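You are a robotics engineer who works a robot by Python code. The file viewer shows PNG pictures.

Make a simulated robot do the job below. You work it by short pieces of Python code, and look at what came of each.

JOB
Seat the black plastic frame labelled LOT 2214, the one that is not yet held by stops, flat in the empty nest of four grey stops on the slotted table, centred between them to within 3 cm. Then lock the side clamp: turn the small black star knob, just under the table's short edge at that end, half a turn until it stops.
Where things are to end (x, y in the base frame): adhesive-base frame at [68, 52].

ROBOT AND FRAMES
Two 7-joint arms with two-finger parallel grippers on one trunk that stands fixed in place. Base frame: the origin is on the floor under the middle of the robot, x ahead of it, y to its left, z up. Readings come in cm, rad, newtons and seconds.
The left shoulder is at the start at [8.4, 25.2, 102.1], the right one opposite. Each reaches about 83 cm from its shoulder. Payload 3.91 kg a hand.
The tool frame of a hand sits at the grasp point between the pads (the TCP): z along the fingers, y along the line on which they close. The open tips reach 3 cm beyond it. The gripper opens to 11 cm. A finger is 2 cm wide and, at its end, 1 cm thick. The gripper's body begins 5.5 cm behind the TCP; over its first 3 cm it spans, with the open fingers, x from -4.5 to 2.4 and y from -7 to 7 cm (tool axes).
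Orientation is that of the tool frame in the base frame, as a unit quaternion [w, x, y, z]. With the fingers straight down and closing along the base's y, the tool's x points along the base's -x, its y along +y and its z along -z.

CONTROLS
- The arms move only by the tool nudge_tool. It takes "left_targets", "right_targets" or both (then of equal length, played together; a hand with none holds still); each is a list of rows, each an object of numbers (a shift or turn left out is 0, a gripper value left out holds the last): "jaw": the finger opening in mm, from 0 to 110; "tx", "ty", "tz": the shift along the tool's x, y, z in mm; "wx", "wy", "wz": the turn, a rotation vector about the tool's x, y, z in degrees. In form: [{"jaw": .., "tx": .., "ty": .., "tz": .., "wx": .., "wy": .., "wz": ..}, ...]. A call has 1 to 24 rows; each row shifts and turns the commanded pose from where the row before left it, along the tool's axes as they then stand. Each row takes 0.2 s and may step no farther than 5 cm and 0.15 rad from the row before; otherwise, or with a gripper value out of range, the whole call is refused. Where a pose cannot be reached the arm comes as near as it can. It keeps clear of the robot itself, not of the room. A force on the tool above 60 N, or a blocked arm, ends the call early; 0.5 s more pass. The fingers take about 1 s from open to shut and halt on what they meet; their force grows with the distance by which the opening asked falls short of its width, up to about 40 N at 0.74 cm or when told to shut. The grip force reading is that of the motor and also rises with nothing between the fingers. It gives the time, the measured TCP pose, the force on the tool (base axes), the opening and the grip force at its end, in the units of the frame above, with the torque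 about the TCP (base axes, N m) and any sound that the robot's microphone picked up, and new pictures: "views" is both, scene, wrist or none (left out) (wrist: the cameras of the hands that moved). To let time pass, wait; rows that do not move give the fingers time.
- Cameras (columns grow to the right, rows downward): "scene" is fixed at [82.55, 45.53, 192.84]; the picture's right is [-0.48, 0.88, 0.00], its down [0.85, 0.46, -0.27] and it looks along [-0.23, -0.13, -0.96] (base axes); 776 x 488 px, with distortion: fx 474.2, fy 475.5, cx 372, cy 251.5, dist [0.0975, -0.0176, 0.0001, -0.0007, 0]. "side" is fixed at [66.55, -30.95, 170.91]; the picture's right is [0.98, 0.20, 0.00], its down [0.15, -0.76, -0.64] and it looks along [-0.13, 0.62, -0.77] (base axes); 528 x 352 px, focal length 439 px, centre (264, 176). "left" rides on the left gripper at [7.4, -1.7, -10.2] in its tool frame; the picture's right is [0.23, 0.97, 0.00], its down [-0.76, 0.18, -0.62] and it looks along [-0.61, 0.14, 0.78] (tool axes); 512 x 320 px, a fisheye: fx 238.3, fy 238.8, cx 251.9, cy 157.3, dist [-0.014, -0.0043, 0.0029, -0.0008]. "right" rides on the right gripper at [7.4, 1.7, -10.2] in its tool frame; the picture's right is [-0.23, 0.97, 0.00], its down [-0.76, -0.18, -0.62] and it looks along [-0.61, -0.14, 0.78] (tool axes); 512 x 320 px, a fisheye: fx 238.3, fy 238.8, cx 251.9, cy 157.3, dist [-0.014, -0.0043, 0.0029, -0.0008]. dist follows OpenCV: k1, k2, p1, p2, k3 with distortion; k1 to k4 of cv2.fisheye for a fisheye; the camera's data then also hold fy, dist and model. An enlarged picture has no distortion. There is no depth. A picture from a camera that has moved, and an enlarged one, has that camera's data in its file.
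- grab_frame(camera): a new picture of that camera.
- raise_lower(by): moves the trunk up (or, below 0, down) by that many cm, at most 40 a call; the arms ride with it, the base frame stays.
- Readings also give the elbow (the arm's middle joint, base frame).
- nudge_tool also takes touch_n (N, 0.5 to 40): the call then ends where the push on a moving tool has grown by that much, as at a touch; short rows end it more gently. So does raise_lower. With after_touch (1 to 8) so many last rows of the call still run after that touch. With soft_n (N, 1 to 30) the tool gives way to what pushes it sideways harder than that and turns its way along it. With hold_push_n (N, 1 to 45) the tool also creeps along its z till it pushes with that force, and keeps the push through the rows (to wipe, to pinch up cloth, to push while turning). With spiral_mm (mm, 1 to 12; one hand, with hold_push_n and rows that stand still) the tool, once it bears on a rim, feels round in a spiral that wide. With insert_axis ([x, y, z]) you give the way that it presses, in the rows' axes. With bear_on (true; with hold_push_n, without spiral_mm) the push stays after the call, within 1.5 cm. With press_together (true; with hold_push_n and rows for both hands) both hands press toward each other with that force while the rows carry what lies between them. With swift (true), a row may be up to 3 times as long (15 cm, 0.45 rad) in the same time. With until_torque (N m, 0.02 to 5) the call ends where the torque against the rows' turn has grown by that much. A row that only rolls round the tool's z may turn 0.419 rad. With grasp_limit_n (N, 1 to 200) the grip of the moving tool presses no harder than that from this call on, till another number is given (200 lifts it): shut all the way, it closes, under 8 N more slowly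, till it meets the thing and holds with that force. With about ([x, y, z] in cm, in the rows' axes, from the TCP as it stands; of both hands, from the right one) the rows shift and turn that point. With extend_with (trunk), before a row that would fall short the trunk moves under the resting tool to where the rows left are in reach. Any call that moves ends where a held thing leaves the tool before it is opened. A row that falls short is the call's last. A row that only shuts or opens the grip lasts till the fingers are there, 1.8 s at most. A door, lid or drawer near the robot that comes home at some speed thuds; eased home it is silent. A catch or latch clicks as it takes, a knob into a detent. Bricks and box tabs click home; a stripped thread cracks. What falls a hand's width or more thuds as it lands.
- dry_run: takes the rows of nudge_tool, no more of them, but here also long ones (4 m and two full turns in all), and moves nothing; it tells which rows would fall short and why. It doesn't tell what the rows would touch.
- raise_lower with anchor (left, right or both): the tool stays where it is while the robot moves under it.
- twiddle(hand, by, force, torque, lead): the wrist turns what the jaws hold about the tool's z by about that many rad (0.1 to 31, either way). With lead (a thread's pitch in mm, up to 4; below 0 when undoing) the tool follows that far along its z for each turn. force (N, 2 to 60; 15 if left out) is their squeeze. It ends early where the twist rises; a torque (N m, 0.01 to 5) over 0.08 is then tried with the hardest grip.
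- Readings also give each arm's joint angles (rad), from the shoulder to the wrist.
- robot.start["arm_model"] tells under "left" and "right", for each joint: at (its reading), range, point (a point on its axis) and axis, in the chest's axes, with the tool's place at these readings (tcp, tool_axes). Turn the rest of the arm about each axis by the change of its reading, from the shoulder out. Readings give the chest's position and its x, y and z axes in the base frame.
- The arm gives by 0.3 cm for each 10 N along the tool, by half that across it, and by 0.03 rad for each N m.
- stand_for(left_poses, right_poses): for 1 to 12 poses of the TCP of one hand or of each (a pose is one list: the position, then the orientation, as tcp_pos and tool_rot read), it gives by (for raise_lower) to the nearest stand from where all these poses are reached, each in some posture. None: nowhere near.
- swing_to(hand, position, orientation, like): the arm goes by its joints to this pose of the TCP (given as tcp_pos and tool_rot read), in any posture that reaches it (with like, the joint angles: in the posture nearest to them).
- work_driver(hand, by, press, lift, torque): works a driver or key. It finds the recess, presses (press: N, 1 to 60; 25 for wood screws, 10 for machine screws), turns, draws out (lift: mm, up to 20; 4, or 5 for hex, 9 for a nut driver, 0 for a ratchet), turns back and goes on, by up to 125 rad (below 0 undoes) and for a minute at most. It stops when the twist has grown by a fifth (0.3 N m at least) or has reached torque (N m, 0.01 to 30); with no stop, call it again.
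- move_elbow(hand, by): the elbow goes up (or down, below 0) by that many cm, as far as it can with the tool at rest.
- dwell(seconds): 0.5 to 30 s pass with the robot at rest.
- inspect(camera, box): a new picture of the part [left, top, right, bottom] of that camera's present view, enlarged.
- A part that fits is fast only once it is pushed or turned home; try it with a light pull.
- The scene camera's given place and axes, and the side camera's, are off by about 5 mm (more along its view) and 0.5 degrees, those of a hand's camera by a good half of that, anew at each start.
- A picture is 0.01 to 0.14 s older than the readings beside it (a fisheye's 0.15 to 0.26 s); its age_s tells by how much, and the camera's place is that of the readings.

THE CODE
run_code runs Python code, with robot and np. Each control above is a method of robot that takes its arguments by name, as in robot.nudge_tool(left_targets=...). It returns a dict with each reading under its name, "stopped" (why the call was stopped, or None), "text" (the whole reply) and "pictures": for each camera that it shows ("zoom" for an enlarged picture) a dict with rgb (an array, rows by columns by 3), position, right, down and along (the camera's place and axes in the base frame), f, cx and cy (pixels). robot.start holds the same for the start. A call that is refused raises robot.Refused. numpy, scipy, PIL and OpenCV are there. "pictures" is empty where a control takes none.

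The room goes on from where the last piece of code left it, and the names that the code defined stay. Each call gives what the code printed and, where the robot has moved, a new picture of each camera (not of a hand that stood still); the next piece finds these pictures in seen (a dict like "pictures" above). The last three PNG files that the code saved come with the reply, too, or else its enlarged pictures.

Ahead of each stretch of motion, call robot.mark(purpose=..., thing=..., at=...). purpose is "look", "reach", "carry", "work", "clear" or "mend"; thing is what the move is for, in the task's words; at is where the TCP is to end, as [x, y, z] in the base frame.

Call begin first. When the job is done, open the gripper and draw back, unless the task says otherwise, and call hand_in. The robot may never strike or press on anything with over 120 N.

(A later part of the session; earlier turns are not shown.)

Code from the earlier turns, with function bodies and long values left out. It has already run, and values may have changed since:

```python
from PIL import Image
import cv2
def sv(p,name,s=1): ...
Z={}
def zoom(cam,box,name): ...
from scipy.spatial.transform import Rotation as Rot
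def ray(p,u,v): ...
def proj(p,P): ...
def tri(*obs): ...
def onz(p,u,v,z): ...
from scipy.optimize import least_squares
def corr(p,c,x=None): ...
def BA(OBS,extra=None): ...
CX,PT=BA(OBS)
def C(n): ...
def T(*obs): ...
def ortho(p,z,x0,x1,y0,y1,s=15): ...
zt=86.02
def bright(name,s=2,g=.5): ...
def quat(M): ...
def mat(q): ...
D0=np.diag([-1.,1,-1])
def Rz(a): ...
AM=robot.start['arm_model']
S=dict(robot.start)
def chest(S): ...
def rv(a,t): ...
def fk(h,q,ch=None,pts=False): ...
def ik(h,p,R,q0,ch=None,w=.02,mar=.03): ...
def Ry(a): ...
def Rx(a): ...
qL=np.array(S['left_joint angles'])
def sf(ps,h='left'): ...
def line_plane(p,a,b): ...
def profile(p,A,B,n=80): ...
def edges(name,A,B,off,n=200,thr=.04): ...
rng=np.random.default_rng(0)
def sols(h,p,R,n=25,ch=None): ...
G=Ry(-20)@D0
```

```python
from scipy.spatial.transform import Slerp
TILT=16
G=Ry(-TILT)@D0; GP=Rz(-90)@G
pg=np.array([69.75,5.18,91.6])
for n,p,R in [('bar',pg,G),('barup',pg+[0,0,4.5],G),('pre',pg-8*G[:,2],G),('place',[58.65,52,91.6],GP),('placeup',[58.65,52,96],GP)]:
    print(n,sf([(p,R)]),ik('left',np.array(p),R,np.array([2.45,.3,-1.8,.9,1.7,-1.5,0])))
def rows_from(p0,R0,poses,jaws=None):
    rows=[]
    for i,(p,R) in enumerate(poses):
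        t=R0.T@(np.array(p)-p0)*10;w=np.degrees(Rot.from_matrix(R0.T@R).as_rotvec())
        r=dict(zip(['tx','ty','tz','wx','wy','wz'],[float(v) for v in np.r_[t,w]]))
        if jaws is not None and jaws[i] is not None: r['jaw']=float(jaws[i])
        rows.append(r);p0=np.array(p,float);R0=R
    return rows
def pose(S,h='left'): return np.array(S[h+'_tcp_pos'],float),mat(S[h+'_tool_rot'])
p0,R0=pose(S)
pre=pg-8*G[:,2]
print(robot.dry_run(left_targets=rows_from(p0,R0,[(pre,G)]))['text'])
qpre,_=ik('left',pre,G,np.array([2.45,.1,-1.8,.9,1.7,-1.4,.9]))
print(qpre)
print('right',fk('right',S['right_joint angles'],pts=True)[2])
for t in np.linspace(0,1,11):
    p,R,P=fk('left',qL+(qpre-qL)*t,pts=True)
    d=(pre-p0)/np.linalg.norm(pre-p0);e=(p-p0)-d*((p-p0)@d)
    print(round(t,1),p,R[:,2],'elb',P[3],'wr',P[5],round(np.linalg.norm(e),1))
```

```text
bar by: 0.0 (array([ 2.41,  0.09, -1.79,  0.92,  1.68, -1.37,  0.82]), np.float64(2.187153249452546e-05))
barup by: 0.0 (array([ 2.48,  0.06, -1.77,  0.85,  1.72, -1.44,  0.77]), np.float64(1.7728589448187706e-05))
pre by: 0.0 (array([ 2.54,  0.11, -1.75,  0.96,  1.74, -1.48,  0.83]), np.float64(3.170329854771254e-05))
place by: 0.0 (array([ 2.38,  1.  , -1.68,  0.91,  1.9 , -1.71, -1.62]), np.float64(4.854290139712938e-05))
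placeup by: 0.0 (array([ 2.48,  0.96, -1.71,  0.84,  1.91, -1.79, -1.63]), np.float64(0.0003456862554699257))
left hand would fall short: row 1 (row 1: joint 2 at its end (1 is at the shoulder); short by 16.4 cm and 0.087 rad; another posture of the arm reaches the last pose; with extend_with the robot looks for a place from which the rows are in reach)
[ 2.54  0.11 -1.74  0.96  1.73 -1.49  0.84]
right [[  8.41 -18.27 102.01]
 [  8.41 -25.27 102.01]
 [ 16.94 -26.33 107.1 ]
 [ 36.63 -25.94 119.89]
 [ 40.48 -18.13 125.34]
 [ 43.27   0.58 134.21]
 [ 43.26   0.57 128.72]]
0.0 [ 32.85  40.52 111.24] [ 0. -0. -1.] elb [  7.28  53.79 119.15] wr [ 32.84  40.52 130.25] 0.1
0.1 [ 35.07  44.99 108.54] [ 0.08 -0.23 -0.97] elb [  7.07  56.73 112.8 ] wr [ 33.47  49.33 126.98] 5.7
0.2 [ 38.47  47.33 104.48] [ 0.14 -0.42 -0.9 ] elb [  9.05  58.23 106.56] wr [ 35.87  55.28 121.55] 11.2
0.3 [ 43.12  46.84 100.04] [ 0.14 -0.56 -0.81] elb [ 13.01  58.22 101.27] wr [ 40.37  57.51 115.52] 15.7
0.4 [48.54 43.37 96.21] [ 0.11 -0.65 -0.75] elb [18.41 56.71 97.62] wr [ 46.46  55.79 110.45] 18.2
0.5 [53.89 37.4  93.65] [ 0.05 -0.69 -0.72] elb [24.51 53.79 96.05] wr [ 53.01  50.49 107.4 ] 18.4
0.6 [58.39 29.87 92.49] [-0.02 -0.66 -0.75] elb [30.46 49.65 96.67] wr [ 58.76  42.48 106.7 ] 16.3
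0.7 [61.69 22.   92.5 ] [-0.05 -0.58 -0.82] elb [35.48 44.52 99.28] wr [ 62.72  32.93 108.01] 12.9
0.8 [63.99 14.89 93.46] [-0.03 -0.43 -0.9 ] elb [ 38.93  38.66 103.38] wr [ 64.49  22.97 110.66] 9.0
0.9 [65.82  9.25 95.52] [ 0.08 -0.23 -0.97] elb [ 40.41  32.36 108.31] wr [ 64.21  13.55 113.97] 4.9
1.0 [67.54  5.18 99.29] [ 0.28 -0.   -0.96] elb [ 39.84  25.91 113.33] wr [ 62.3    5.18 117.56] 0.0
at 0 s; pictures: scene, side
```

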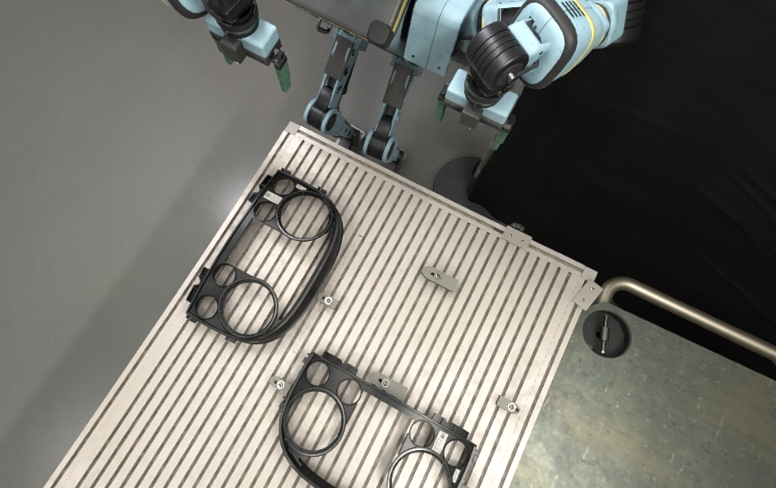

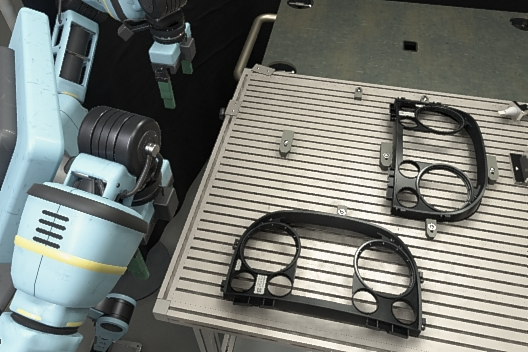

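```python
tips=np.array([[x,y,3] for x in(-1,1) for y in(-6.5,6.5)]+[[x,y,-5.5] for x in(-4.5,2.4) for y in(-7,7)]+[[9,-1.7,-9]])
for end,q3 in [([65,8,106],-1.8),([65,8,106],-1.4),([64,12,106],-1.6),([65.3,5.2,107],-1.7)]:
    end=np.array(end,float)
    qe,e=ik('left',end,G,np.array([2.6,.1,q3,.9,-q3,-1.5,.9]))
    print(end,qe,e,sf([(end,G)]))
    for t in np.linspace(0,1,9)[2:]:
        p,R,P=fk('left',qL+(qe-qL)*t,pts=True)
        d=(end-p0)/np.linalg.norm(end-p0);e=(p-p0)-d*((p-p0)@d)
        print('  ',round(t,2),p,'low',round((tips@R.T+p)[:,2].min(),1),'elb',P[3],round(np.linalg.norm(e),1))
```

```text
[ 65.   8. 106.] [ 2.68  0.19 -1.76  1.04  1.83 -1.56  0.83] 5.118449456582668e-06 by: 10.0
   0.25 [ 39.66  47.04 103.54] low 97.6 elb [ 10.33  58.41 104.33] 12.2
   0.38 [45.8  44.25 99.45] low 92.9 elb [16.38 57.47 99.38] 16.2
   0.5 [52.26 37.64 97.24] low 90.5 elb [23.84 54.45 97.66] 17.0
   0.62 [57.53 28.8  97.12] low 90.6 elb [31.   49.61 99.45] 14.5
   0.75 [61.   19.86 98.54] low 92.6 elb [ 36.32  43.37 104.19] 10.3
   0.88 [ 63.23  12.66 101.23] low 96.5 elb [ 38.7   36.2  110.72] 5.6
   1.0 [ 65.   8. 106.] low 102.8 elb [ 37.79  28.61 117.54] 0.0
[ 65.   8. 106.] [ 2.53  0.2  -1.46  1.04  1.57 -1.72  0.85] 0.000255721440701121 by: 10.0
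   0.25 [ 39.4   48.26 104.1 ] low 98.4 elb [ 10.27  58.4  104.49] 12.5
   0.38 [45.34 46.52 99.84] low 93.6 elb [16.01 57.55 99.27] 17.1
   0.5 [51.94 40.93 97.25] low 90.8 elb [23.22 54.65 96.93] 18.7
   0.62 [57.73 32.65 96.9 ] low 90.6 elb [30.42 49.92 97.84] 16.9
   0.75 [61.75 23.41 98.49] low 92.8 elb [ 36.17  43.72 101.64] 12.4
   0.88 [ 64.    14.87 101.51] low 96.8 elb [ 39.36  36.51 107.38] 6.6
   1.0 [ 65.   8. 106.] low 102.8 elb [ 39.48  28.75 113.76] 0.0
[ 64.  12. 106.] [ 2.61  0.33 -1.6   1.18  1.7  -1.64  0.85] 1.0310413314500283e-05 by: 10.0
   0.25 [ 38.73  47.42 104.23] low 98.6 elb [  9.61  58.36 105.29] 11.5
   0.38 [ 44.23  45.61 100.35] low 94.2 elb [ 14.93  57.86 100.36] 15.4
   0.5 [50.36 40.35 98.05] low 91.7 elb [21.76 55.52 98.21] 16.5
   0.62 [55.78 32.79 97.77] low 91.5 elb [28.67 51.55 99.21] 14.5
   0.75 [59.71 24.58 99.15] low 93.5 elb [ 34.3   46.23 103.06] 10.4
   0.88 [ 62.27  17.32 101.81] low 97.1 elb [ 37.57  39.92 108.9 ] 5.5
   1.0 [ 64.  12. 106.] low 102.8 elb [ 37.93  33.03 115.53] 0.0
[ 65.3   5.2 107. ] [ 2.64  0.1  -1.67  0.92  1.77 -1.62  0.81] 3.3481455164474563e-06 by: 10.0
   0.25 [ 40.11  47.69 103.55] low 97.6 elb [ 10.8   58.41 103.77] 12.9
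   0.38 [46.59 44.93 99.26] low 92.7 elb [17.19 57.19 98.67] 17.4
   0.5 [53.41 38.03 96.96] low 90.2 elb [24.93 53.72 96.93] 18.7
   0.62 [58.9  28.64 96.97] low 90.4 elb [32.25 48.32 98.8 ] 16.3
   0.75 [62.34 18.98 98.72] low 92.7 elb [ 37.53  41.43 103.65] 11.8
   0.88 [ 64.22  10.92 101.85] low 97.1 elb [ 39.67  33.62 110.18] 6.4
   1.0 [ 65.3   5.2 107. ] low 103.8 elb [ 38.37  25.46 116.79] 0.0
at 0 s; pictures: scene, side
```

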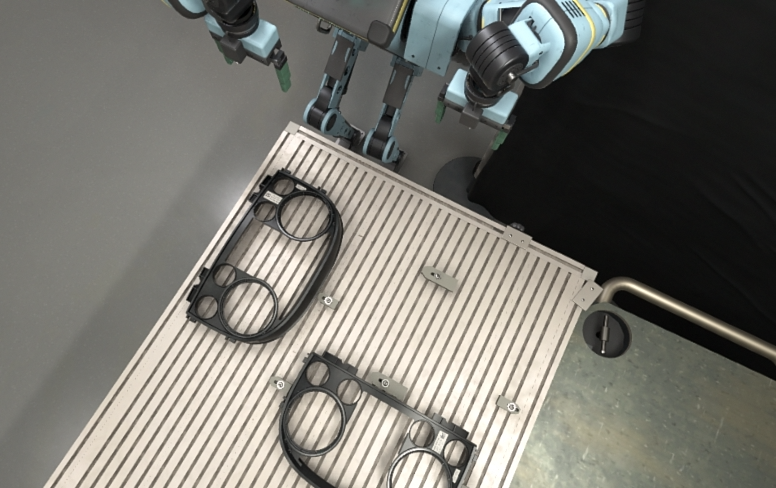

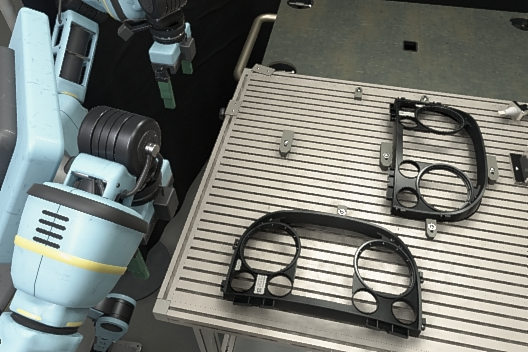

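```python
def show(r,h='left'):
    global S
    S=r
    p,R=pose(r,h)
    print('stopped:',r['stopped']);print(r['text'])
def L(a): return [float(v) for v in a]
end=pg-13.5*G[:,2]
qe,e=ik('left',end,G,np.array([2.55,.1,-1.65,.9,1.7,-1.5,.9]))
print(end,qe,e,sf([(end,G)]))
robot.mark(purpose='reach',thing='black plastic frame labelled LOT 2214',at=L(pg))
try:
    r=robot.swing_to(hand='left',position=L(end),orientation=quat(G),like=L(qe));show(r)
except robot.Refused as ex: print('refused',ex)
```

```text
[ 66.03   5.18 104.58] [ 2.59  0.11 -1.65  0.94  1.72 -1.6   0.83] 1.8785150705479976e-06 by: 10.0
stopped: None
clock: 5.0
left_tcp_pos: [66.06, 5.23, 104.51]
left_tool_rot: [0.14, 0.002, 0.99, 0.0]
left_contact_force: [-0.4, 0.2, -0.4]
left_torque: [0.0, -0.05, 0.02]
left_finger_gap: 10.99
left_grasp_force: 0.1
left_joint angles: [2.553, 0.108, -1.571, 0.941, 1.642, -1.637, 0.831]
left_elbow: [39.25, 25.85, 114.46]
right_tcp_pos: [43.19, 0.58, 115.22]
right_tool_rot: [0.0, 0.0, 1.0, 0.0]
right_contact_force: [0.1, -0.5, 0.3]
right_torque: [0.01, 0.03, 0.03]
right_finger_gap: 11.02
right_grasp_force: 0.2
right_joint angles: [2.712, 0.105, -1.257, 1.333, 2.054, -2.012, 1.424]
right_elbow: [36.53, -25.84, 120.17]
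trunk travel left (down, up): [-28.1, 23.4]
chest position: [6.78, -0.08, 103.11]
chest axes: [[0.8227, 0.0001, -0.5684], [0.0, 1.0, 0.0001], [0.5684, -0.0001, 0.8227]]
at 5 s; pictures: scene, left, side
```

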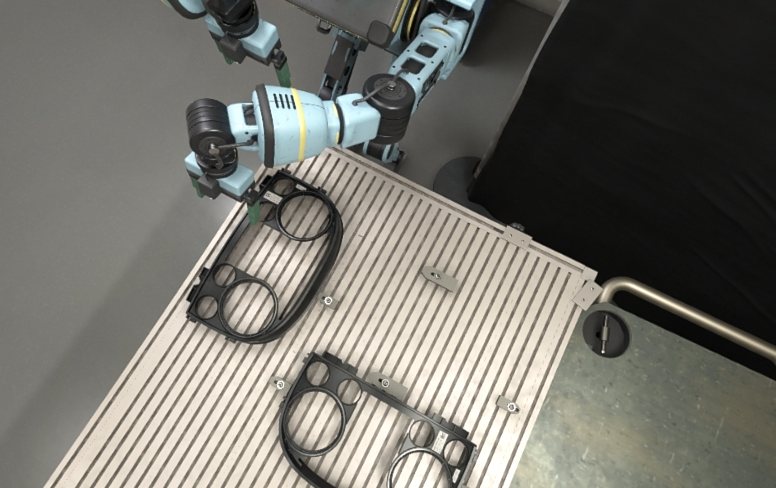

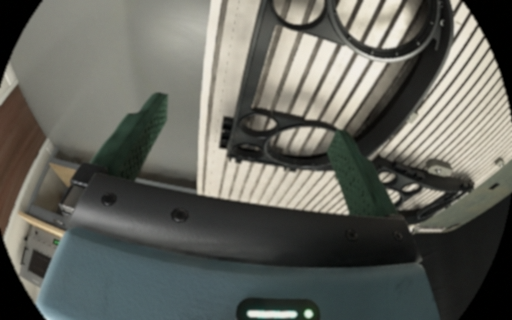

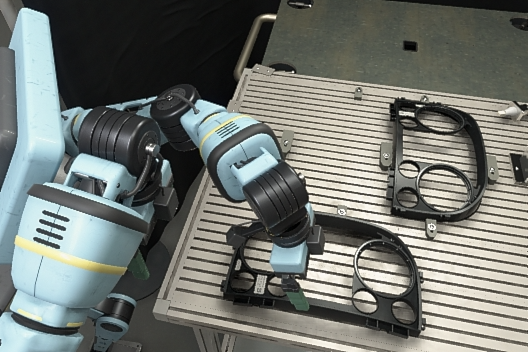

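```python
p=zoom('left',[185,0,355,170],'l_bar')
def overlay(name,pts,s=2,g=.6,out=None):
    a=(255*(np.asarray(Z[name]['rgb']).astype(float)/255)**g).astype('uint8')
    a=cv2.resize(a,None,fx=s,fy=s,interpolation=cv2.INTER_CUBIC)
    for u,v in proj(C(name),np.array(pts)):
        if abs(u)<5000 and abs(v)<5000: cv2.circle(a,(int(round((u+.5)*s-.5)),int(round((v+.5)*s-.5))),2,(255,0,0),-1)
    Image.fromarray(a).save(out or name+'.png')
overlay('l_bar',[[64.4,6.15,90.65],[75.87,6.12,90.75],[70.1,4.31,91.75],[70.1,6.05,91.1],[78.93,2.87,90.55],[89.14,4.62,89.0]])
def carry_path(pa,pb,n=16,h=4.0):
    out=[]
    for s in np.linspace(0,1,n+1)[1:]:
        u=s*s*(3-2*s)
        out.append((pa+(pb-pa)*u+[0,0,h],Rz(-90*u)@G))
    return out
pp=np.array([58.65,52,91.6])
p0,R0=pose(S)
path=[(pg,G),(pg+[0,0,4],G)]+carry_path(pg,pp)+[(pp,GP)]
print(robot.dry_run(left_targets=rows_from(p0,R0,path))['text'])
q=np.array(S['left_joint angles'])
for p_,R_ in path:
    q,e=ik('left',p_,R_,q);print(p_,q,round(e,2))
```

```text
l_bar {'position': array([ 56.07,   3.5 , 112.18]), 'right': array([-0.21,  0.97, -0.06]), 'down': array([0.56, 0.17, 0.81]), 'along': array([ 0.8 ,  0.14, -0.58]), 'f': 562.1, 'cx': 195.2, 'cy': 479.8, 'age_s': 0.185} (512, 512, 3)
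every row is in reach
[69.75  5.18 91.6 ] [ 2.35  0.1  -1.65  0.92  1.55 -1.44  0.82] 0.0
[69.75  5.18 95.6 ] [ 2.41  0.08 -1.63  0.86  1.58 -1.49  0.78] 0.0
[69.63  5.71 95.6 ] [ 2.41  0.1  -1.63  0.89  1.58 -1.49  0.77] 0.0
[69.27  7.19 95.6 ] [ 2.41  0.16 -1.62  0.96  1.58 -1.49  0.74] 0.0
[68.73  9.5  95.6 ] [ 2.41  0.25 -1.61  1.06  1.59 -1.48  0.67] 0.0
[68.02 12.5  95.6 ] [ 2.41  0.35 -1.6   1.15  1.6  -1.47  0.56] 0.0
[67.18 16.04 95.6 ] [ 2.4   0.46 -1.58  1.24  1.62 -1.46  0.42] 0.0
[66.24 19.99 95.6 ] [ 2.39  0.57 -1.56  1.3   1.65 -1.47  0.24] 0.0
[65.24 24.22 95.6 ] [ 2.38  0.68 -1.54  1.34  1.68 -1.48  0.03] 0.0
[64.2  28.59 95.6 ] [ 2.37  0.77 -1.52  1.34  1.72 -1.51 -0.2 ] 0.0
[63.16 32.96 95.6 ] [ 2.36  0.85 -1.5   1.32  1.76 -1.55 -0.44] 0.0
[62.16 37.19 95.6 ] [ 2.35  0.91 -1.49  1.27  1.79 -1.6  -0.68] 0.0
[61.22 41.14 95.6 ] [ 2.35  0.95 -1.48  1.19  1.81 -1.66 -0.92] 0.0
[60.38 44.68 95.6 ] [ 2.35  0.97 -1.48  1.11  1.81 -1.72 -1.13] 0.0
[59.67 47.68 95.6 ] [ 2.36  0.98 -1.48  1.02  1.81 -1.77 -1.32] 0.0
[59.13 49.99 95.6 ] [ 2.36  0.97 -1.48  0.94  1.8  -1.81 -1.47] 0.0
[58.77 51.47 95.6 ] [ 2.37  0.97 -1.49  0.87  1.79 -1.84 -1.58] 0.0
[58.65 52.   95.6 ] [ 2.37  0.96 -1.49  0.85  1.78 -1.85 -1.61] 0.0
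[58.65 52.   91.6 ] [ 2.29  1.   -1.5   0.91  1.8  -1.77 -1.61] 0.0
at 5 s; pictures: scene, side, l_bar.png
```

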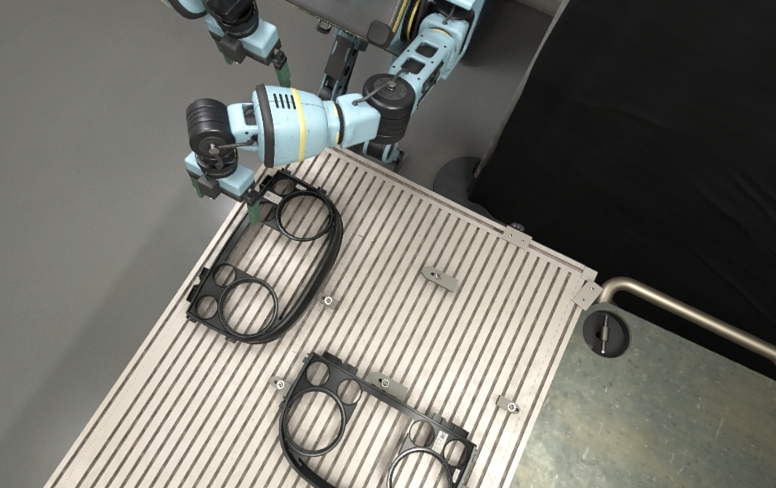

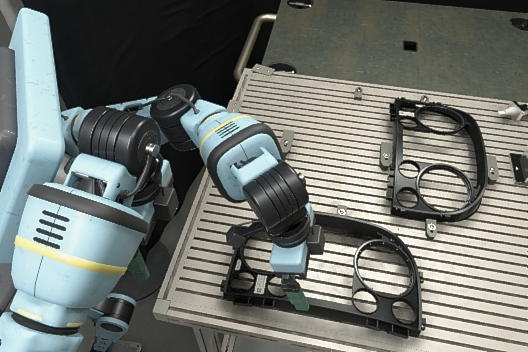

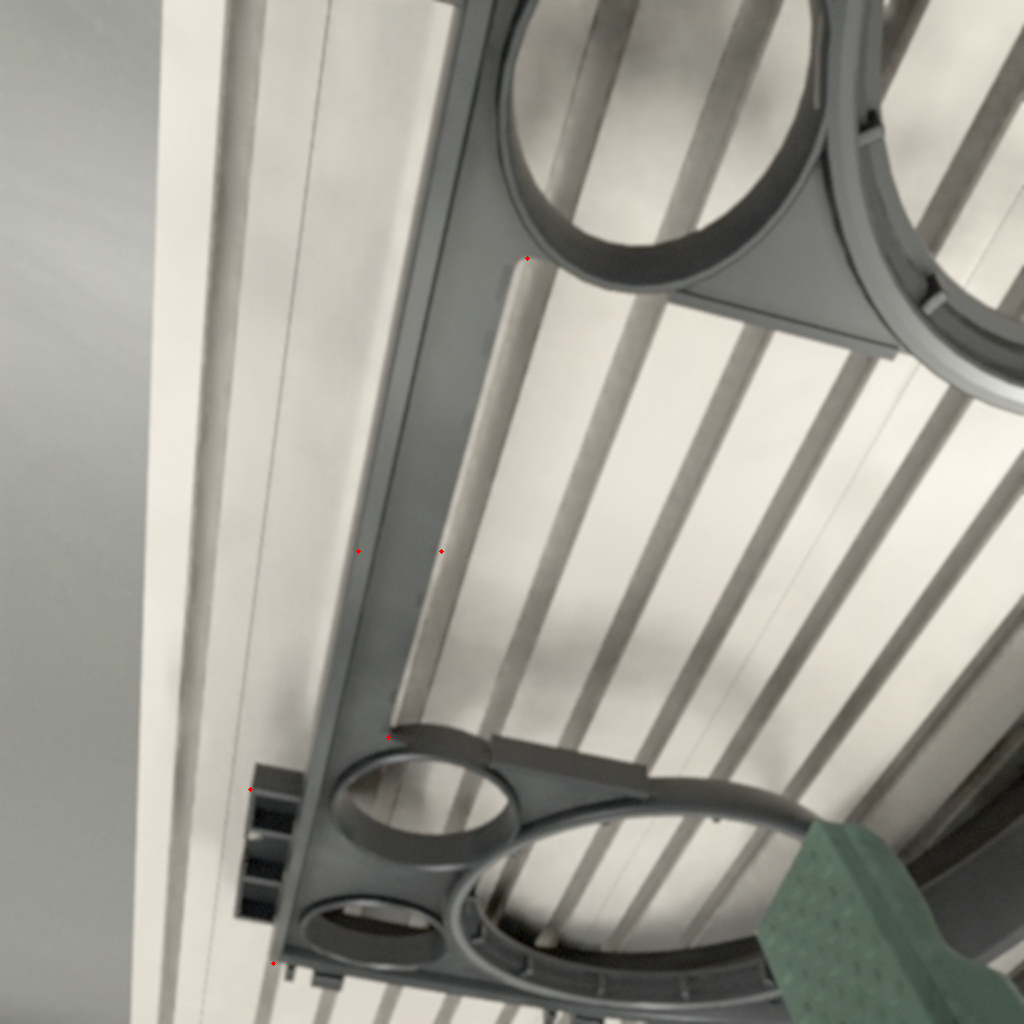

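```python
def ease(n): 
    s=np.linspace(0,1,n+1)[1:];return s*s*(3-2*s)
def seg(pa,Ra,pb,Rb,n):
    sl=Slerp([0,1],Rot.from_matrix([Ra,Rb]))
    return [(pa+(np.array(pb)-pa)*u,sl(u).as_matrix()) for u in ease(n)]
pg=np.array([69.75,5.14,91.6])
p0,R0=pose(S)
path=seg(p0,R0,pg,G,8)
rows=rows_from(p0,R0,path,[95,80,65,55,48,44,42,40])+[{'jaw':0}]
robot.mark(purpose='reach',thing='black plastic frame labelled LOT 2214',at=L(pg))
r=robot.nudge_tool(left_targets=rows);show(r)
```

```text
stopped: None
clock: 7.4
left_tcp_pos: [69.67, 5.09, 91.66]
left_tool_rot: [0.138, -0.001, 0.99, 0.001]
left_contact_force: [0.2, 0.9, -0.3]
left_torque: [-0.01, -0.03, 0.03]
left_finger_gap: 1.87
left_grasp_force: 39.6
left_joint angles: [2.349, 0.091, -1.651, 0.908, 1.541, -1.442, 0.826]
left_elbow: [41.55, 25.25, 107.6]
right_tcp_pos: [43.18, 0.6, 115.23]
right_tool_rot: [0.0, 0.0, 1.0, 0.0]
right_contact_force: [-0.9, 0.2, -0.2]
right_torque: [0.0, -0.01, 0.02]
right_finger_gap: 11.02
right_grasp_force: 0.1
right_joint angles: [2.71, 0.106, -1.257, 1.335, 2.053, -2.011, 1.424]
right_elbow: [36.53, -25.84, 120.17]
left joints allow a turn about the tool's z of: [3.84, -2.094]
trunk travel left (down, up): [-28.1, 23.4]
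chest position: [6.76, -0.06, 103.16]
chest axes: [[0.8231, 0.0, -0.5679], [0.0, 1.0, -0.0001], [0.5679, 0.0, 0.8231]]
at 7 s; pictures: scene, left, side
```

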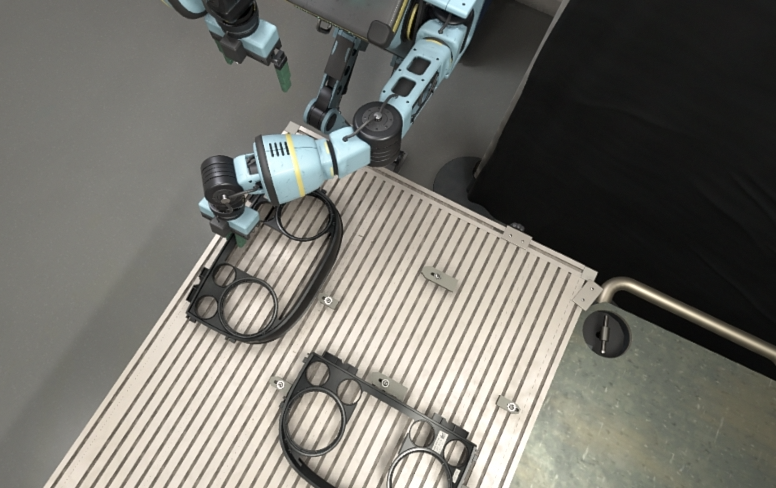

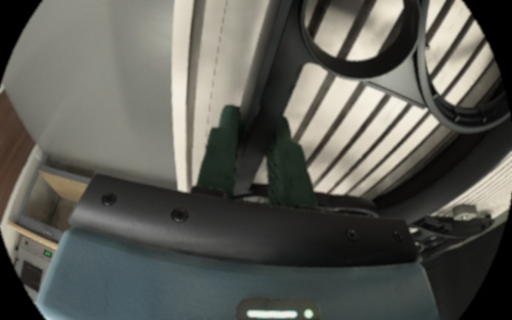

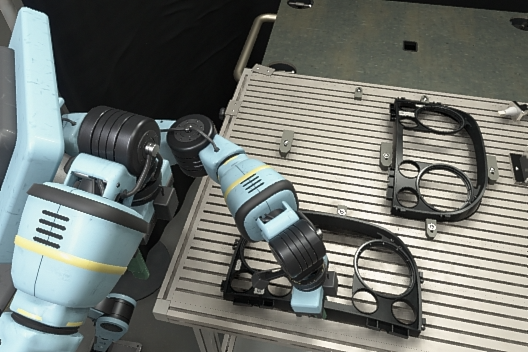

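```python
Z['l_grip']=seen['left'];Sg=S
zoom('left',[215,0,512,215],'l_grip_z')
robot.mark(purpose='carry',thing='black plastic frame labelled LOT 2214',at=L(pp))
cmd_p,cmd_R=pg+[-0.6,0,4.5],G
r=robot.nudge_tool(left_targets=rows_from(pg,G,seg(pg,G,cmd_p,G,5)),views='wrist');show(r)
Z['l_lift']=r['pictures']['left']
Image.fromarray(np.vstack([Z['l_grip']['rgb'],Z['l_lift']['rgb']]).astype('uint8')).resize((1024,1280)).save('cmp.png')
zoom('scene',[170,160,360,350],'s_lift');zoom('side',[210,185,440,338],'d_lift')
```

```text
l_grip_z {'position': array([59.68,  3.38, 99.31]), 'right': array([-0.22,  0.97, -0.06]), 'down': array([0.56, 0.18, 0.81]), 'along': array([ 0.8 ,  0.15, -0.59]), 'f': 119.4, 'cx': 255.8, 'cy': 255.8, 'age_s': 0.179} (512, 512, 3)
stopped: None
clock: 8.7
left_tcp_pos: [69.13, 5.11, 95.95]
left_tool_rot: [0.138, -0.003, 0.99, 0.0]
left_contact_force: [-0.1, -0.4, -2.9]
left_torque: [-0.26, 0.02, 0.02]
left_finger_gap: 1.87
left_grasp_force: 39.8
left_joint angles: [2.407, 0.087, -1.604, 0.888, 1.559, -1.511, 0.808]
left_elbow: [40.73, 25.12, 109.37]
right_tcp_pos: [43.19, 0.6, 115.23]
right_tool_rot: [0.0, 0.0, 1.0, 0.0]
right_contact_force: [-0.4, 0.2, 0.4]
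right_torque: [-0.01, -0.01, 0.01]
right_finger_gap: 11.02
right_grasp_force: 0.1
right_joint angles: [2.71, 0.106, -1.257, 1.335, 2.053, -2.011, 1.424]
right_elbow: [36.53, -25.84, 120.17]
left joints allow a turn about the tool's z of: [3.665, -2.094]
trunk travel left (down, up): [-28.1, 23.4]
chest position: [6.77, -0.06, 103.16]
chest axes: [[0.8231, 0.0, -0.5679], [0.0, 1.0, -0.0001], [0.5679, 0.0001, 0.8231]]
s_lift {'position': array([ 82.55,  45.53, 192.84]), 'right': array([-0.48,  0.88,  0.  ]), 'down': array([ 0.85,  0.46, -0.27]), 'along': array([-0.23, -0.13, -0.96]), 'f': 1224.9, 'cx': 659.7, 'cy': 234.7, 'age_s': 0.066} (487, 776, 3)
d_lift {'position': array([ 66.55, -30.95, 170.91]), 'right': array([0.98, 0.2 , 0.  ]), 'down': array([ 0.15, -0.76, -0.64]), 'along': array([-0.13,  0.62, -0.77]), 'f': 1008.3, 'cx': 124.0, 'cy': -20.3, 'age_s': 0.08} (352, 528, 3)
at 9 s; pictures: scene, left, side, cmp.png, s_lift.png, d_lift.png
```

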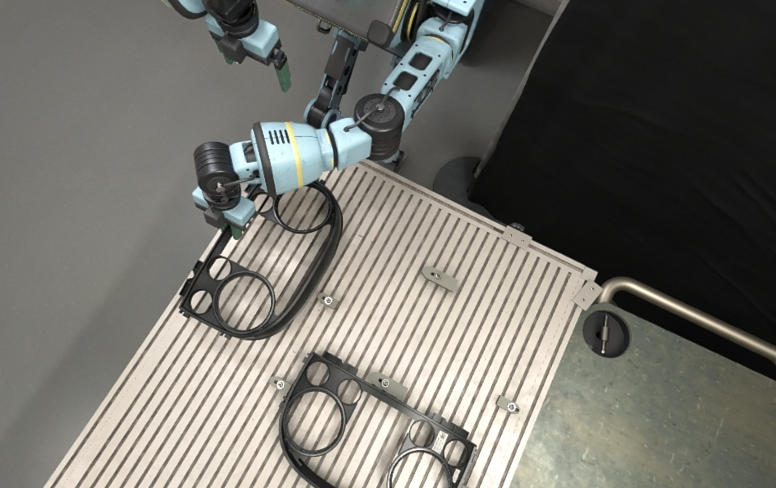

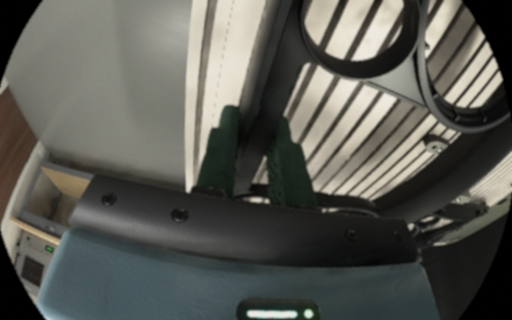

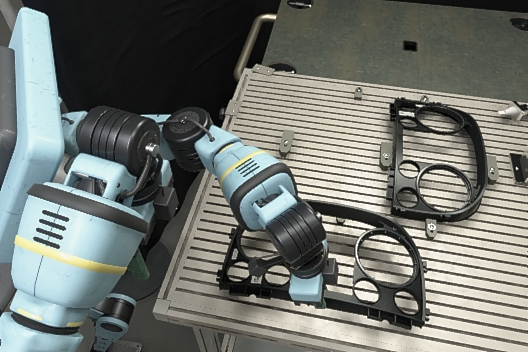

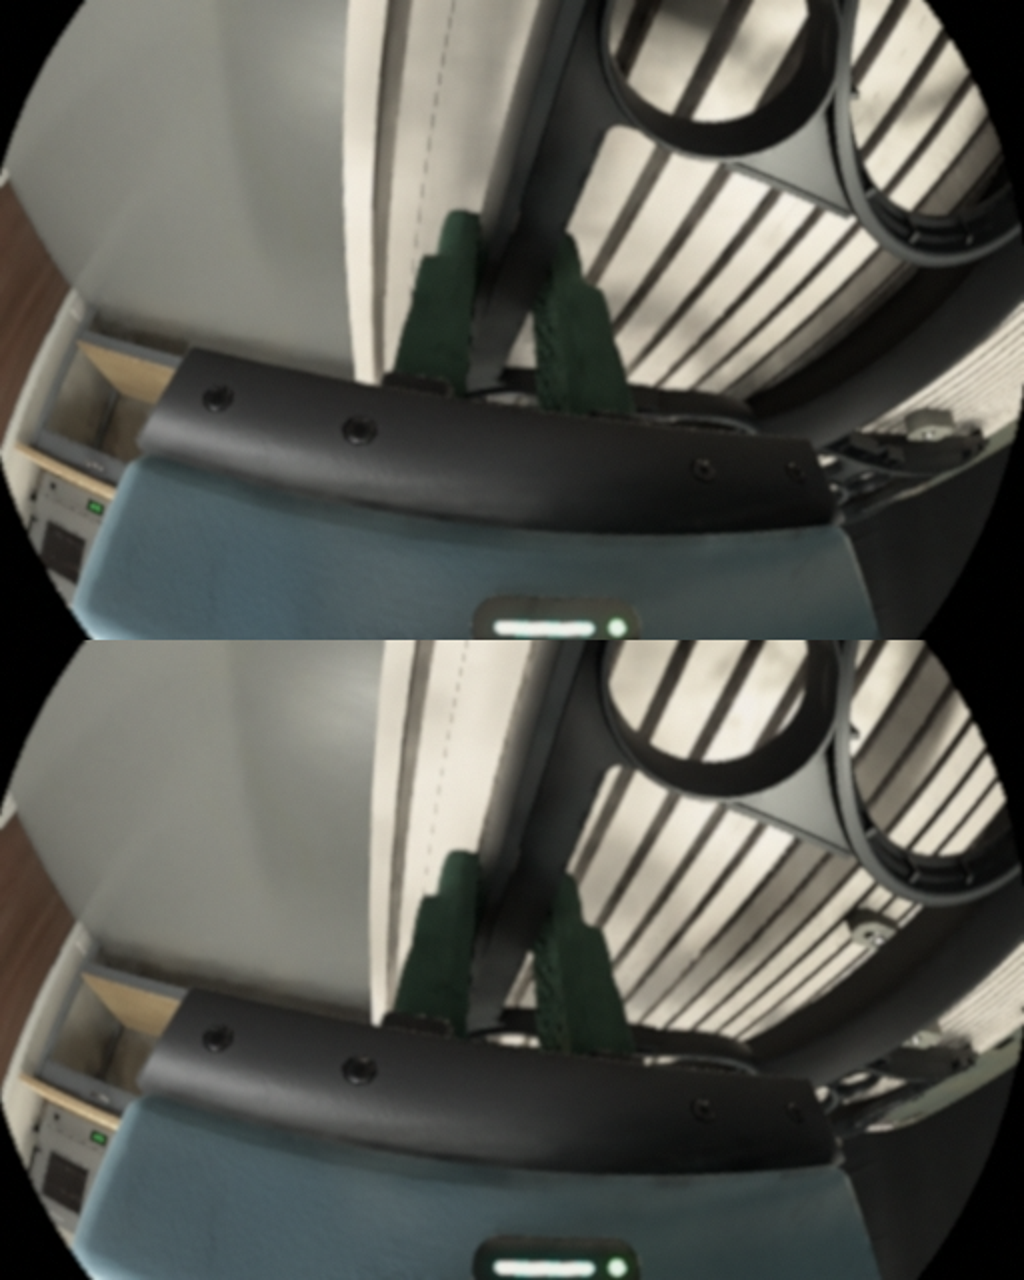

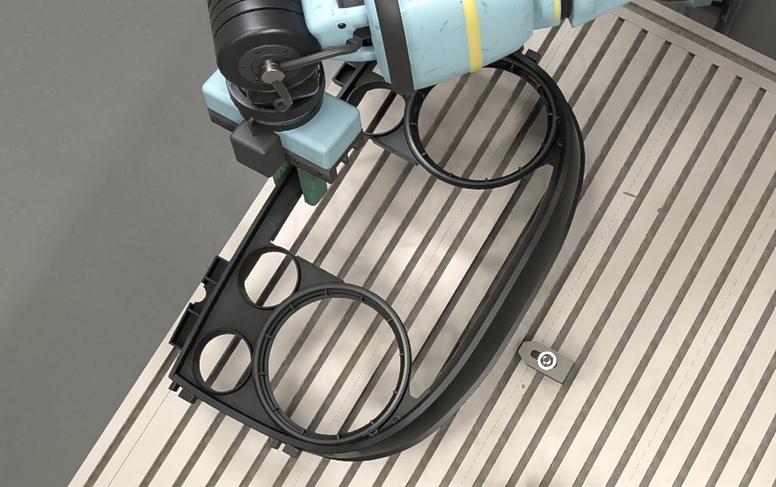

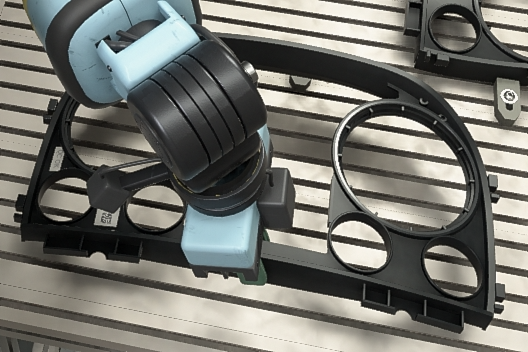

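```python
half=[(0,-.85),(8.7,-.85),(8.7,-2.3),(16.5,-2.3),(16.5,-.85),(19.6,-.85),(19.7,6),(19.6,12.5),(17.8,15.5),(15.7,18),(13,19.7),(9.9,20.9),(5,21.5),(0,21.7)]
OUT=np.array(half+[(-x,y) for x,y in half[::-1]])+[.4,0]
def carry(n=20):
    out=[]
    for u in ease(n):
        ux=1-(1-u)**2.2
        p=np.array([cmd_p[0]+(pp[0]-cmd_p[0])*ux,cmd_p[1]+(pp[1]-cmd_p[1])*u,cmd_p[2]+(95.0-cmd_p[2])*u**3+1.5*np.sin(np.pi*u)])
        out.append((p,Rz(-90*u)@G))
    return out
pp=np.array([58.6,52.05,91.6])
path=carry()
cl=[]
for (p,R),u in zip(path,ease(20)):
    W=OUT@Rz(-90*u)[:2,:2].T+p[:2]
    cl.append(np.hypot(np.maximum(82.1-W[:,0],0),np.maximum(32-W[:,1],0)).min())
print(np.array(cl))
rows=rows_from(cmd_p,cmd_R,path)
t=robot.dry_run(left_targets=rows)['text'];print(t)
if 'every row' in t and min(cl)>1.2:
    robot.mark(purpose='carry',thing='black plastic frame labelled LOT 2214',at=L(pp))
    r=robot.nudge_tool(left_targets=rows,views='wrist');show(r);cmd_p,cmd_R=path[-1]
    zoom('scene',[340,335,440,415],'s_hov');zoom('side',[255,65,425,225],'d_hov');zoom('left',[170,0,340,170],'l_hov')
```

```text
[6.29 5.65 4.67 3.46 2.11 0.79 0.15 0.   0.   0.   0.   0.   0.   0.   0.55 1.13 1.56 1.78 1.8  1.8 ]
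every row is in reach
at 9 s; pictures: scene, side
```

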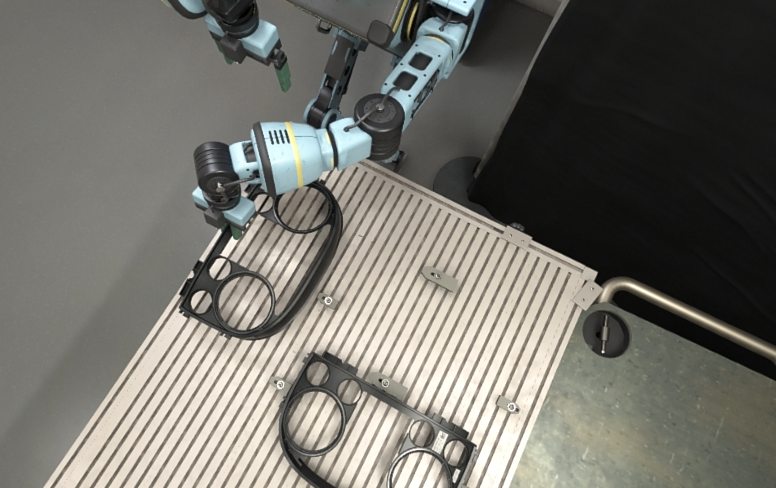

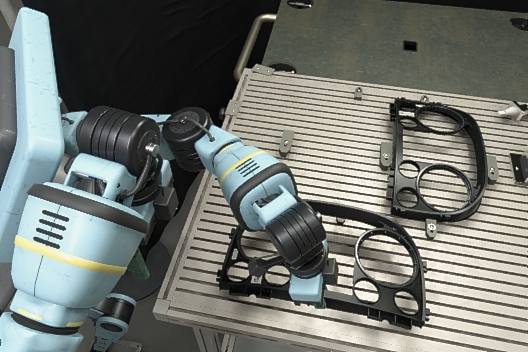

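```python
def carry(n=20):
    out=[]
    for u in ease(n):
        ux=1-(1-u)**2.2
        p=np.array([cmd_p[0]+(pp[0]-cmd_p[0])*ux-4.5*np.sin(np.pi*u),cmd_p[1]+(pp[1]-cmd_p[1])*u,cmd_p[2]+(95.0-cmd_p[2])*u**3+1.5*np.sin(np.pi*u)])
        out.append((p,Rz(-90*u)@G))
    return out
path=carry()
cl=[]
for (p,R),u in zip(path,ease(20)):
    W=OUT@Rz(-90*u)[:2,:2].T+p[:2]
    cl.append(np.hypot(np.maximum(82.1-W[:,0],0),np.maximum(32-W[:,1],0)).min())
print(np.array(cl))
rows=rows_from(cmd_p,cmd_R,path)
t=robot.dry_run(left_targets=rows)['text'];print(t)
if 'every row' in t and min(cl)>1.2:
    robot.mark(purpose='carry',thing='black plastic frame labelled LOT 2214',at=L(pp))
    r=robot.nudge_tool(left_targets=rows,views='wrist');show(r);cmd_p,cmd_R=path[-1]
    zoom('scene',[340,335,440,415],'s_hov');zoom('side',[255,65,425,225],'d_hov');zoom('left',[170,0,340,170],'l_hov')
```

```text
[6.33 5.82 5.1  4.34 3.72 2.78 2.07 1.82 2.03 2.3  2.5  2.66 2.79 2.83 2.67 2.57 2.41 2.17 1.9  1.8 ]
every row is in reach
stopped: None
clock: 13.2
left_tcp_pos: [58.26, 51.94, 95.05]
left_tool_rot: [0.094, 0.699, 0.702, -0.099]
left_contact_force: [0.2, 0.1, -2.7]
left_torque: [0.05, 0.27, 0.02]
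left_finger_gap: 1.87
left_grasp_force: 40.2
left_joint angles: [2.36, 0.984, -1.499, 0.894, 1.789, -1.833, -1.588]
left_elbow: [29.18, 51.55, 106.1]
right_tcp_pos: [43.2, 0.61, 115.23]
right_tool_rot: [0.0, 0.0, 1.0, 0.0]
right_contact_force: [-0.1, -0.7, -0.1]
right_torque: [0.05, 0.01, 0.01]
right_finger_gap: 11.02
right_grasp_force: 0.1
right_joint angles: [2.71, 0.106, -1.257, 1.335, 2.053, -2.011, 1.424]
right_elbow: [36.53, -25.84, 120.17]
left joints allow a turn about the tool's z of: [1.396, -4.538]
trunk travel left (down, up): [-28.1, 23.4]
chest position: [6.77, -0.06, 103.18]
chest axes: [[0.8231, 0.0, -0.5679], [0.0, 1.0, -0.0001], [0.5679, 0.0001, 0.8231]]
s_hov {'position': array([ 82.55,  45.53, 192.84]), 'right': array([-0.48,  0.88,  0.  ]), 'down': array([ 0.85,  0.46, -0.27]), 'along': array([-0.23, -0.13, -0.96]), 'f': 2947.7, 'cx': 276.5, 'cy': -515.2, 'age_s': 0.037} (487, 776, 3)
d_hov {'position': array([ 66.55, -30.95, 170.91]), 'right': array([0.98, 0.2 , 0.  ]), 'down': array([ 0.15, -0.76, -0.64]), 'along': array([-0.13,  0.62, -0.77]), 'f': 966.3, 'cx': 96.8, 'cy': 244.2, 'age_s': 0.051} (352, 528, 3)
l_hov {'position': array([ 56.44,  61.94, 102.88]), 'right': array([ 0.97,  0.22, -0.07]), 'down': array([ 0.18, -0.56,  0.8 ]), 'along': array([ 0.14, -0.79, -0.59]), 'f': 570.1, 'cx': 245.3, 'cy': 477.3, 'age_s': 0.18} (512, 512, 3)
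at 13 s; pictures: scene, left, side, s_hov.png, d_hov.png, l_hov.png
```

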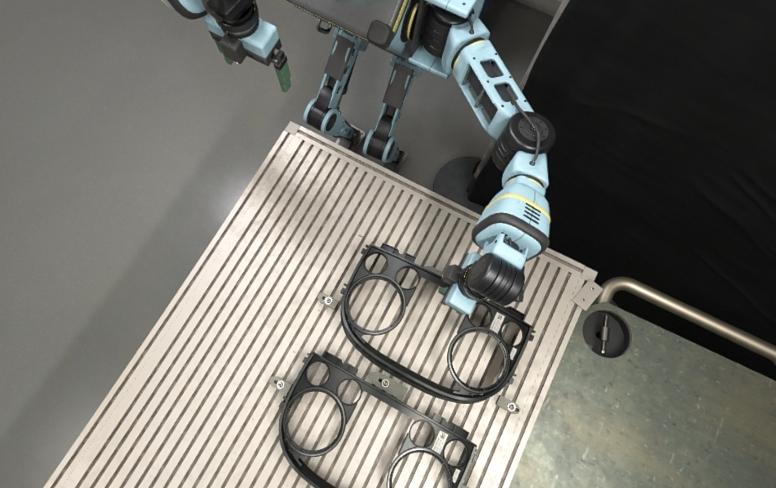

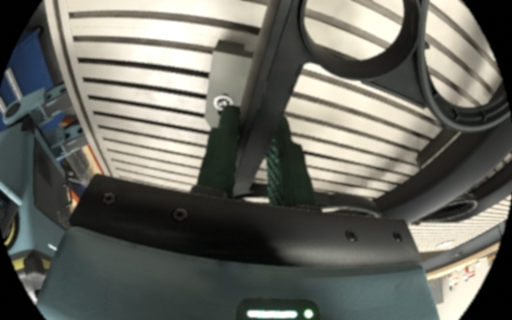

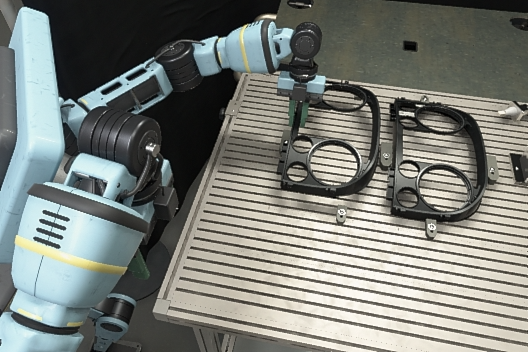

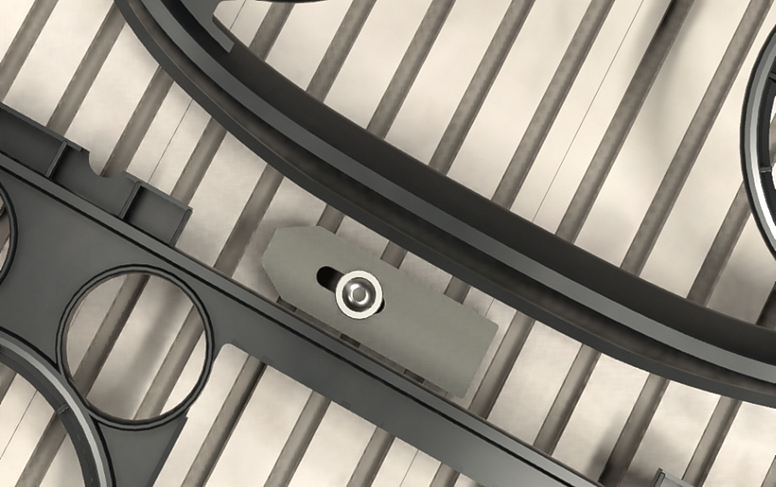

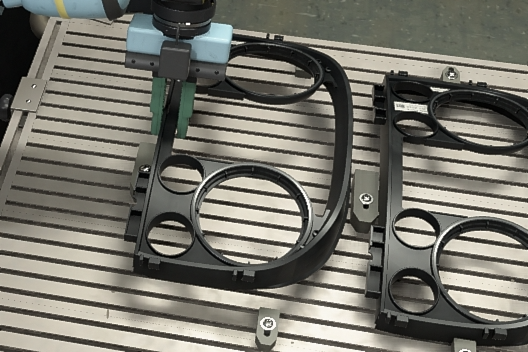

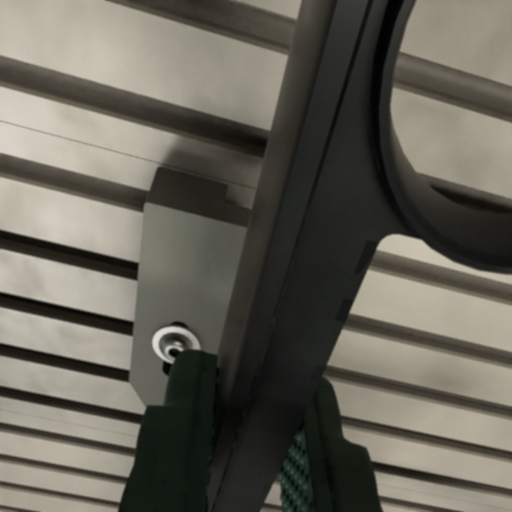

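```python
p0,R0=pose(S)
print('rot err',np.degrees(Rot.from_matrix(R0@GP.T).as_rotvec()),'at grip',np.degrees(Rot.from_matrix(pose(Sg)[1]@G.T).as_rotvec()))
for y in (47.5,50.2,52.6):
    print(y);edges('s_hov',[77,y,89.5],[82,y,89.5],[0,.3,0],thr=.02)
print('hand cam bar bottom')
for y in (52.5,55,57.5):
    print(y);edges('l_hov',[56,y,89.4],[59,y,89.4],[0,.2,0],thr=.015)
print('stop corner',onz(C('l_hov'),145,202,88.05),onz(C('l_hov'),176,352,88.52),PT['N_c1'],PT['N_screw'])
zoom('scene',[315,230,545,420],'s_hov2')
Image.fromarray(ortho(C('s_hov2'),92.4,52,86,26,78,22)).save('o1.png')
```

```text
rot err [0.31 0.44 0.18] at grip [0.1  0.13 0.13]
47.5
   [78.03 47.5  89.5 ] slope [ 0.05 -0.01] 36 -> 76
   [78.58 47.5  89.5 ] slope [ 0.04 -0.01] 74 -> 28
   [78.91 47.5  89.5 ] slope [ 0.04 -0.01] 31 -> 41
   [79.29 47.5  89.5 ] slope [ 0.03 -0.01] 41 -> 48
   [79.74 47.5  89.5 ] slope [ 0.03 -0.01] 47 -> 133
   [80.49 47.5  89.5 ] slope [ 0.02 -0.01] 104 -> 127
   [81.55 47.5  89.5 ] slope [ 0.01 -0.01] 132 -> 90
50.2
   [78.08 50.2  89.5 ] slope [ 0.04 -0.04] 36 -> 69
   [78.63 50.2  89.5 ] slope [ 0.04 -0.04] 70 -> 32
   [78.96 50.2  89.5 ] slope [ 0.04 -0.04] 35 -> 43
   [79.34 50.2  89.5 ] slope [ 0.03 -0.04] 41 -> 48
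   [79.41 50.2  89.5 ] slope [ 0.03 -0.04] 46 -> 46
   [79.79 50.2  89.5 ] slope [ 0.03 -0.04] 47 -> 160
   [81.6 50.2 89.5] slope [ 0.01 -0.04] 128 -> 115
   [81.67 50.2  89.5 ] slope [ 0.01 -0.04] 124 -> 110
52.6
   [78.06 52.6  89.5 ] slope [ 0.04 -0.06] 37 -> 82
   [78.61 52.6  89.5 ] slope [ 0.04 -0.06] 80 -> 29
   [78.93 52.6  89.5 ] slope [ 0.04 -0.06] 32 -> 41
   [79.34 52.6  89.5 ] slope [ 0.03 -0.06] 41 -> 51
   [79.79 52.6  89.5 ] slope [ 0.03 -0.06] 52 -> 163
hand cam bar bottom
52.5
   [57.1 52.5 89.4] slope [-0.06  0.7 ] 88 -> 54
   [57.75 52.5  89.4 ] slope [-0.11  0.7 ] 38 -> 28
   [57.84 52.5  89.4 ] slope [-0.12  0.7 ] 28 -> 30
   [58.38 52.5  89.4 ] slope [-0.16  0.7 ] 31 -> 24
   [58.44 52.5  89.4 ] slope [-0.16  0.7 ] 25 -> 27
55
   [56.42 55.   89.4 ] slope [-0.01  0.51] 41 -> 55
   [56.59 55.   89.4 ] slope [-0.03  0.51] 58 -> 63
   [57.1 55.  89.4] slope [-0.06  0.51] 81 -> 50
   [57.69 55.   89.4 ] slope [-0.11  0.51] 42 -> 29
   [57.79 55.   89.4 ] slope [-0.12  0.51] 28 -> 35
   [58.35 55.   89.4 ] slope [-0.16  0.51] 37 -> 23
   [58.43 55.   89.4 ] slope [-0.16  0.51] 23 -> 30
57.5
   [57.1 57.5 89.4] slope [-0.06  0.33] 149 -> 74
   [57.39 57.5  89.4 ] slope [-0.09  0.33] 56 -> 50
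   [57.66 57.5  89.4 ] slope [-0.1   0.33] 40 -> 26
   [57.75 57.5  89.4 ] slope [-0.11  0.33] 26 -> 39
   [58.32 57.5  89.4 ] slope [-0.15  0.33] 40 -> 11
   [58.4 57.5 89.4] slope [-0.16  0.33] 10 -> 37
   [58.8 57.5 89.4] slope [-0.19  0.33] 32 -> 25
   [58.92 57.5  89.4 ] slope [-0.2   0.33] 21 -> 8
stop corner [54.38 53.34 88.05] [55.85 48.77 88.52] [54.63 53.2  88.05] [56.08 48.66 88.52]
s_hov2 {'position': array([ 82.55,  45.53, 192.84]), 'right': array([-0.48,  0.88,  0.  ]), 'down': array([ 0.85,  0.46, -0.27]), 'along': array([-0.23, -0.13, -0.96]), 'f': 1233.9, 'cx': 239.4, 'cy': 55.6, 'age_s': 0.037} (487, 776, 3)
at 13 s; pictures: s_hov2.png, o1.png
```

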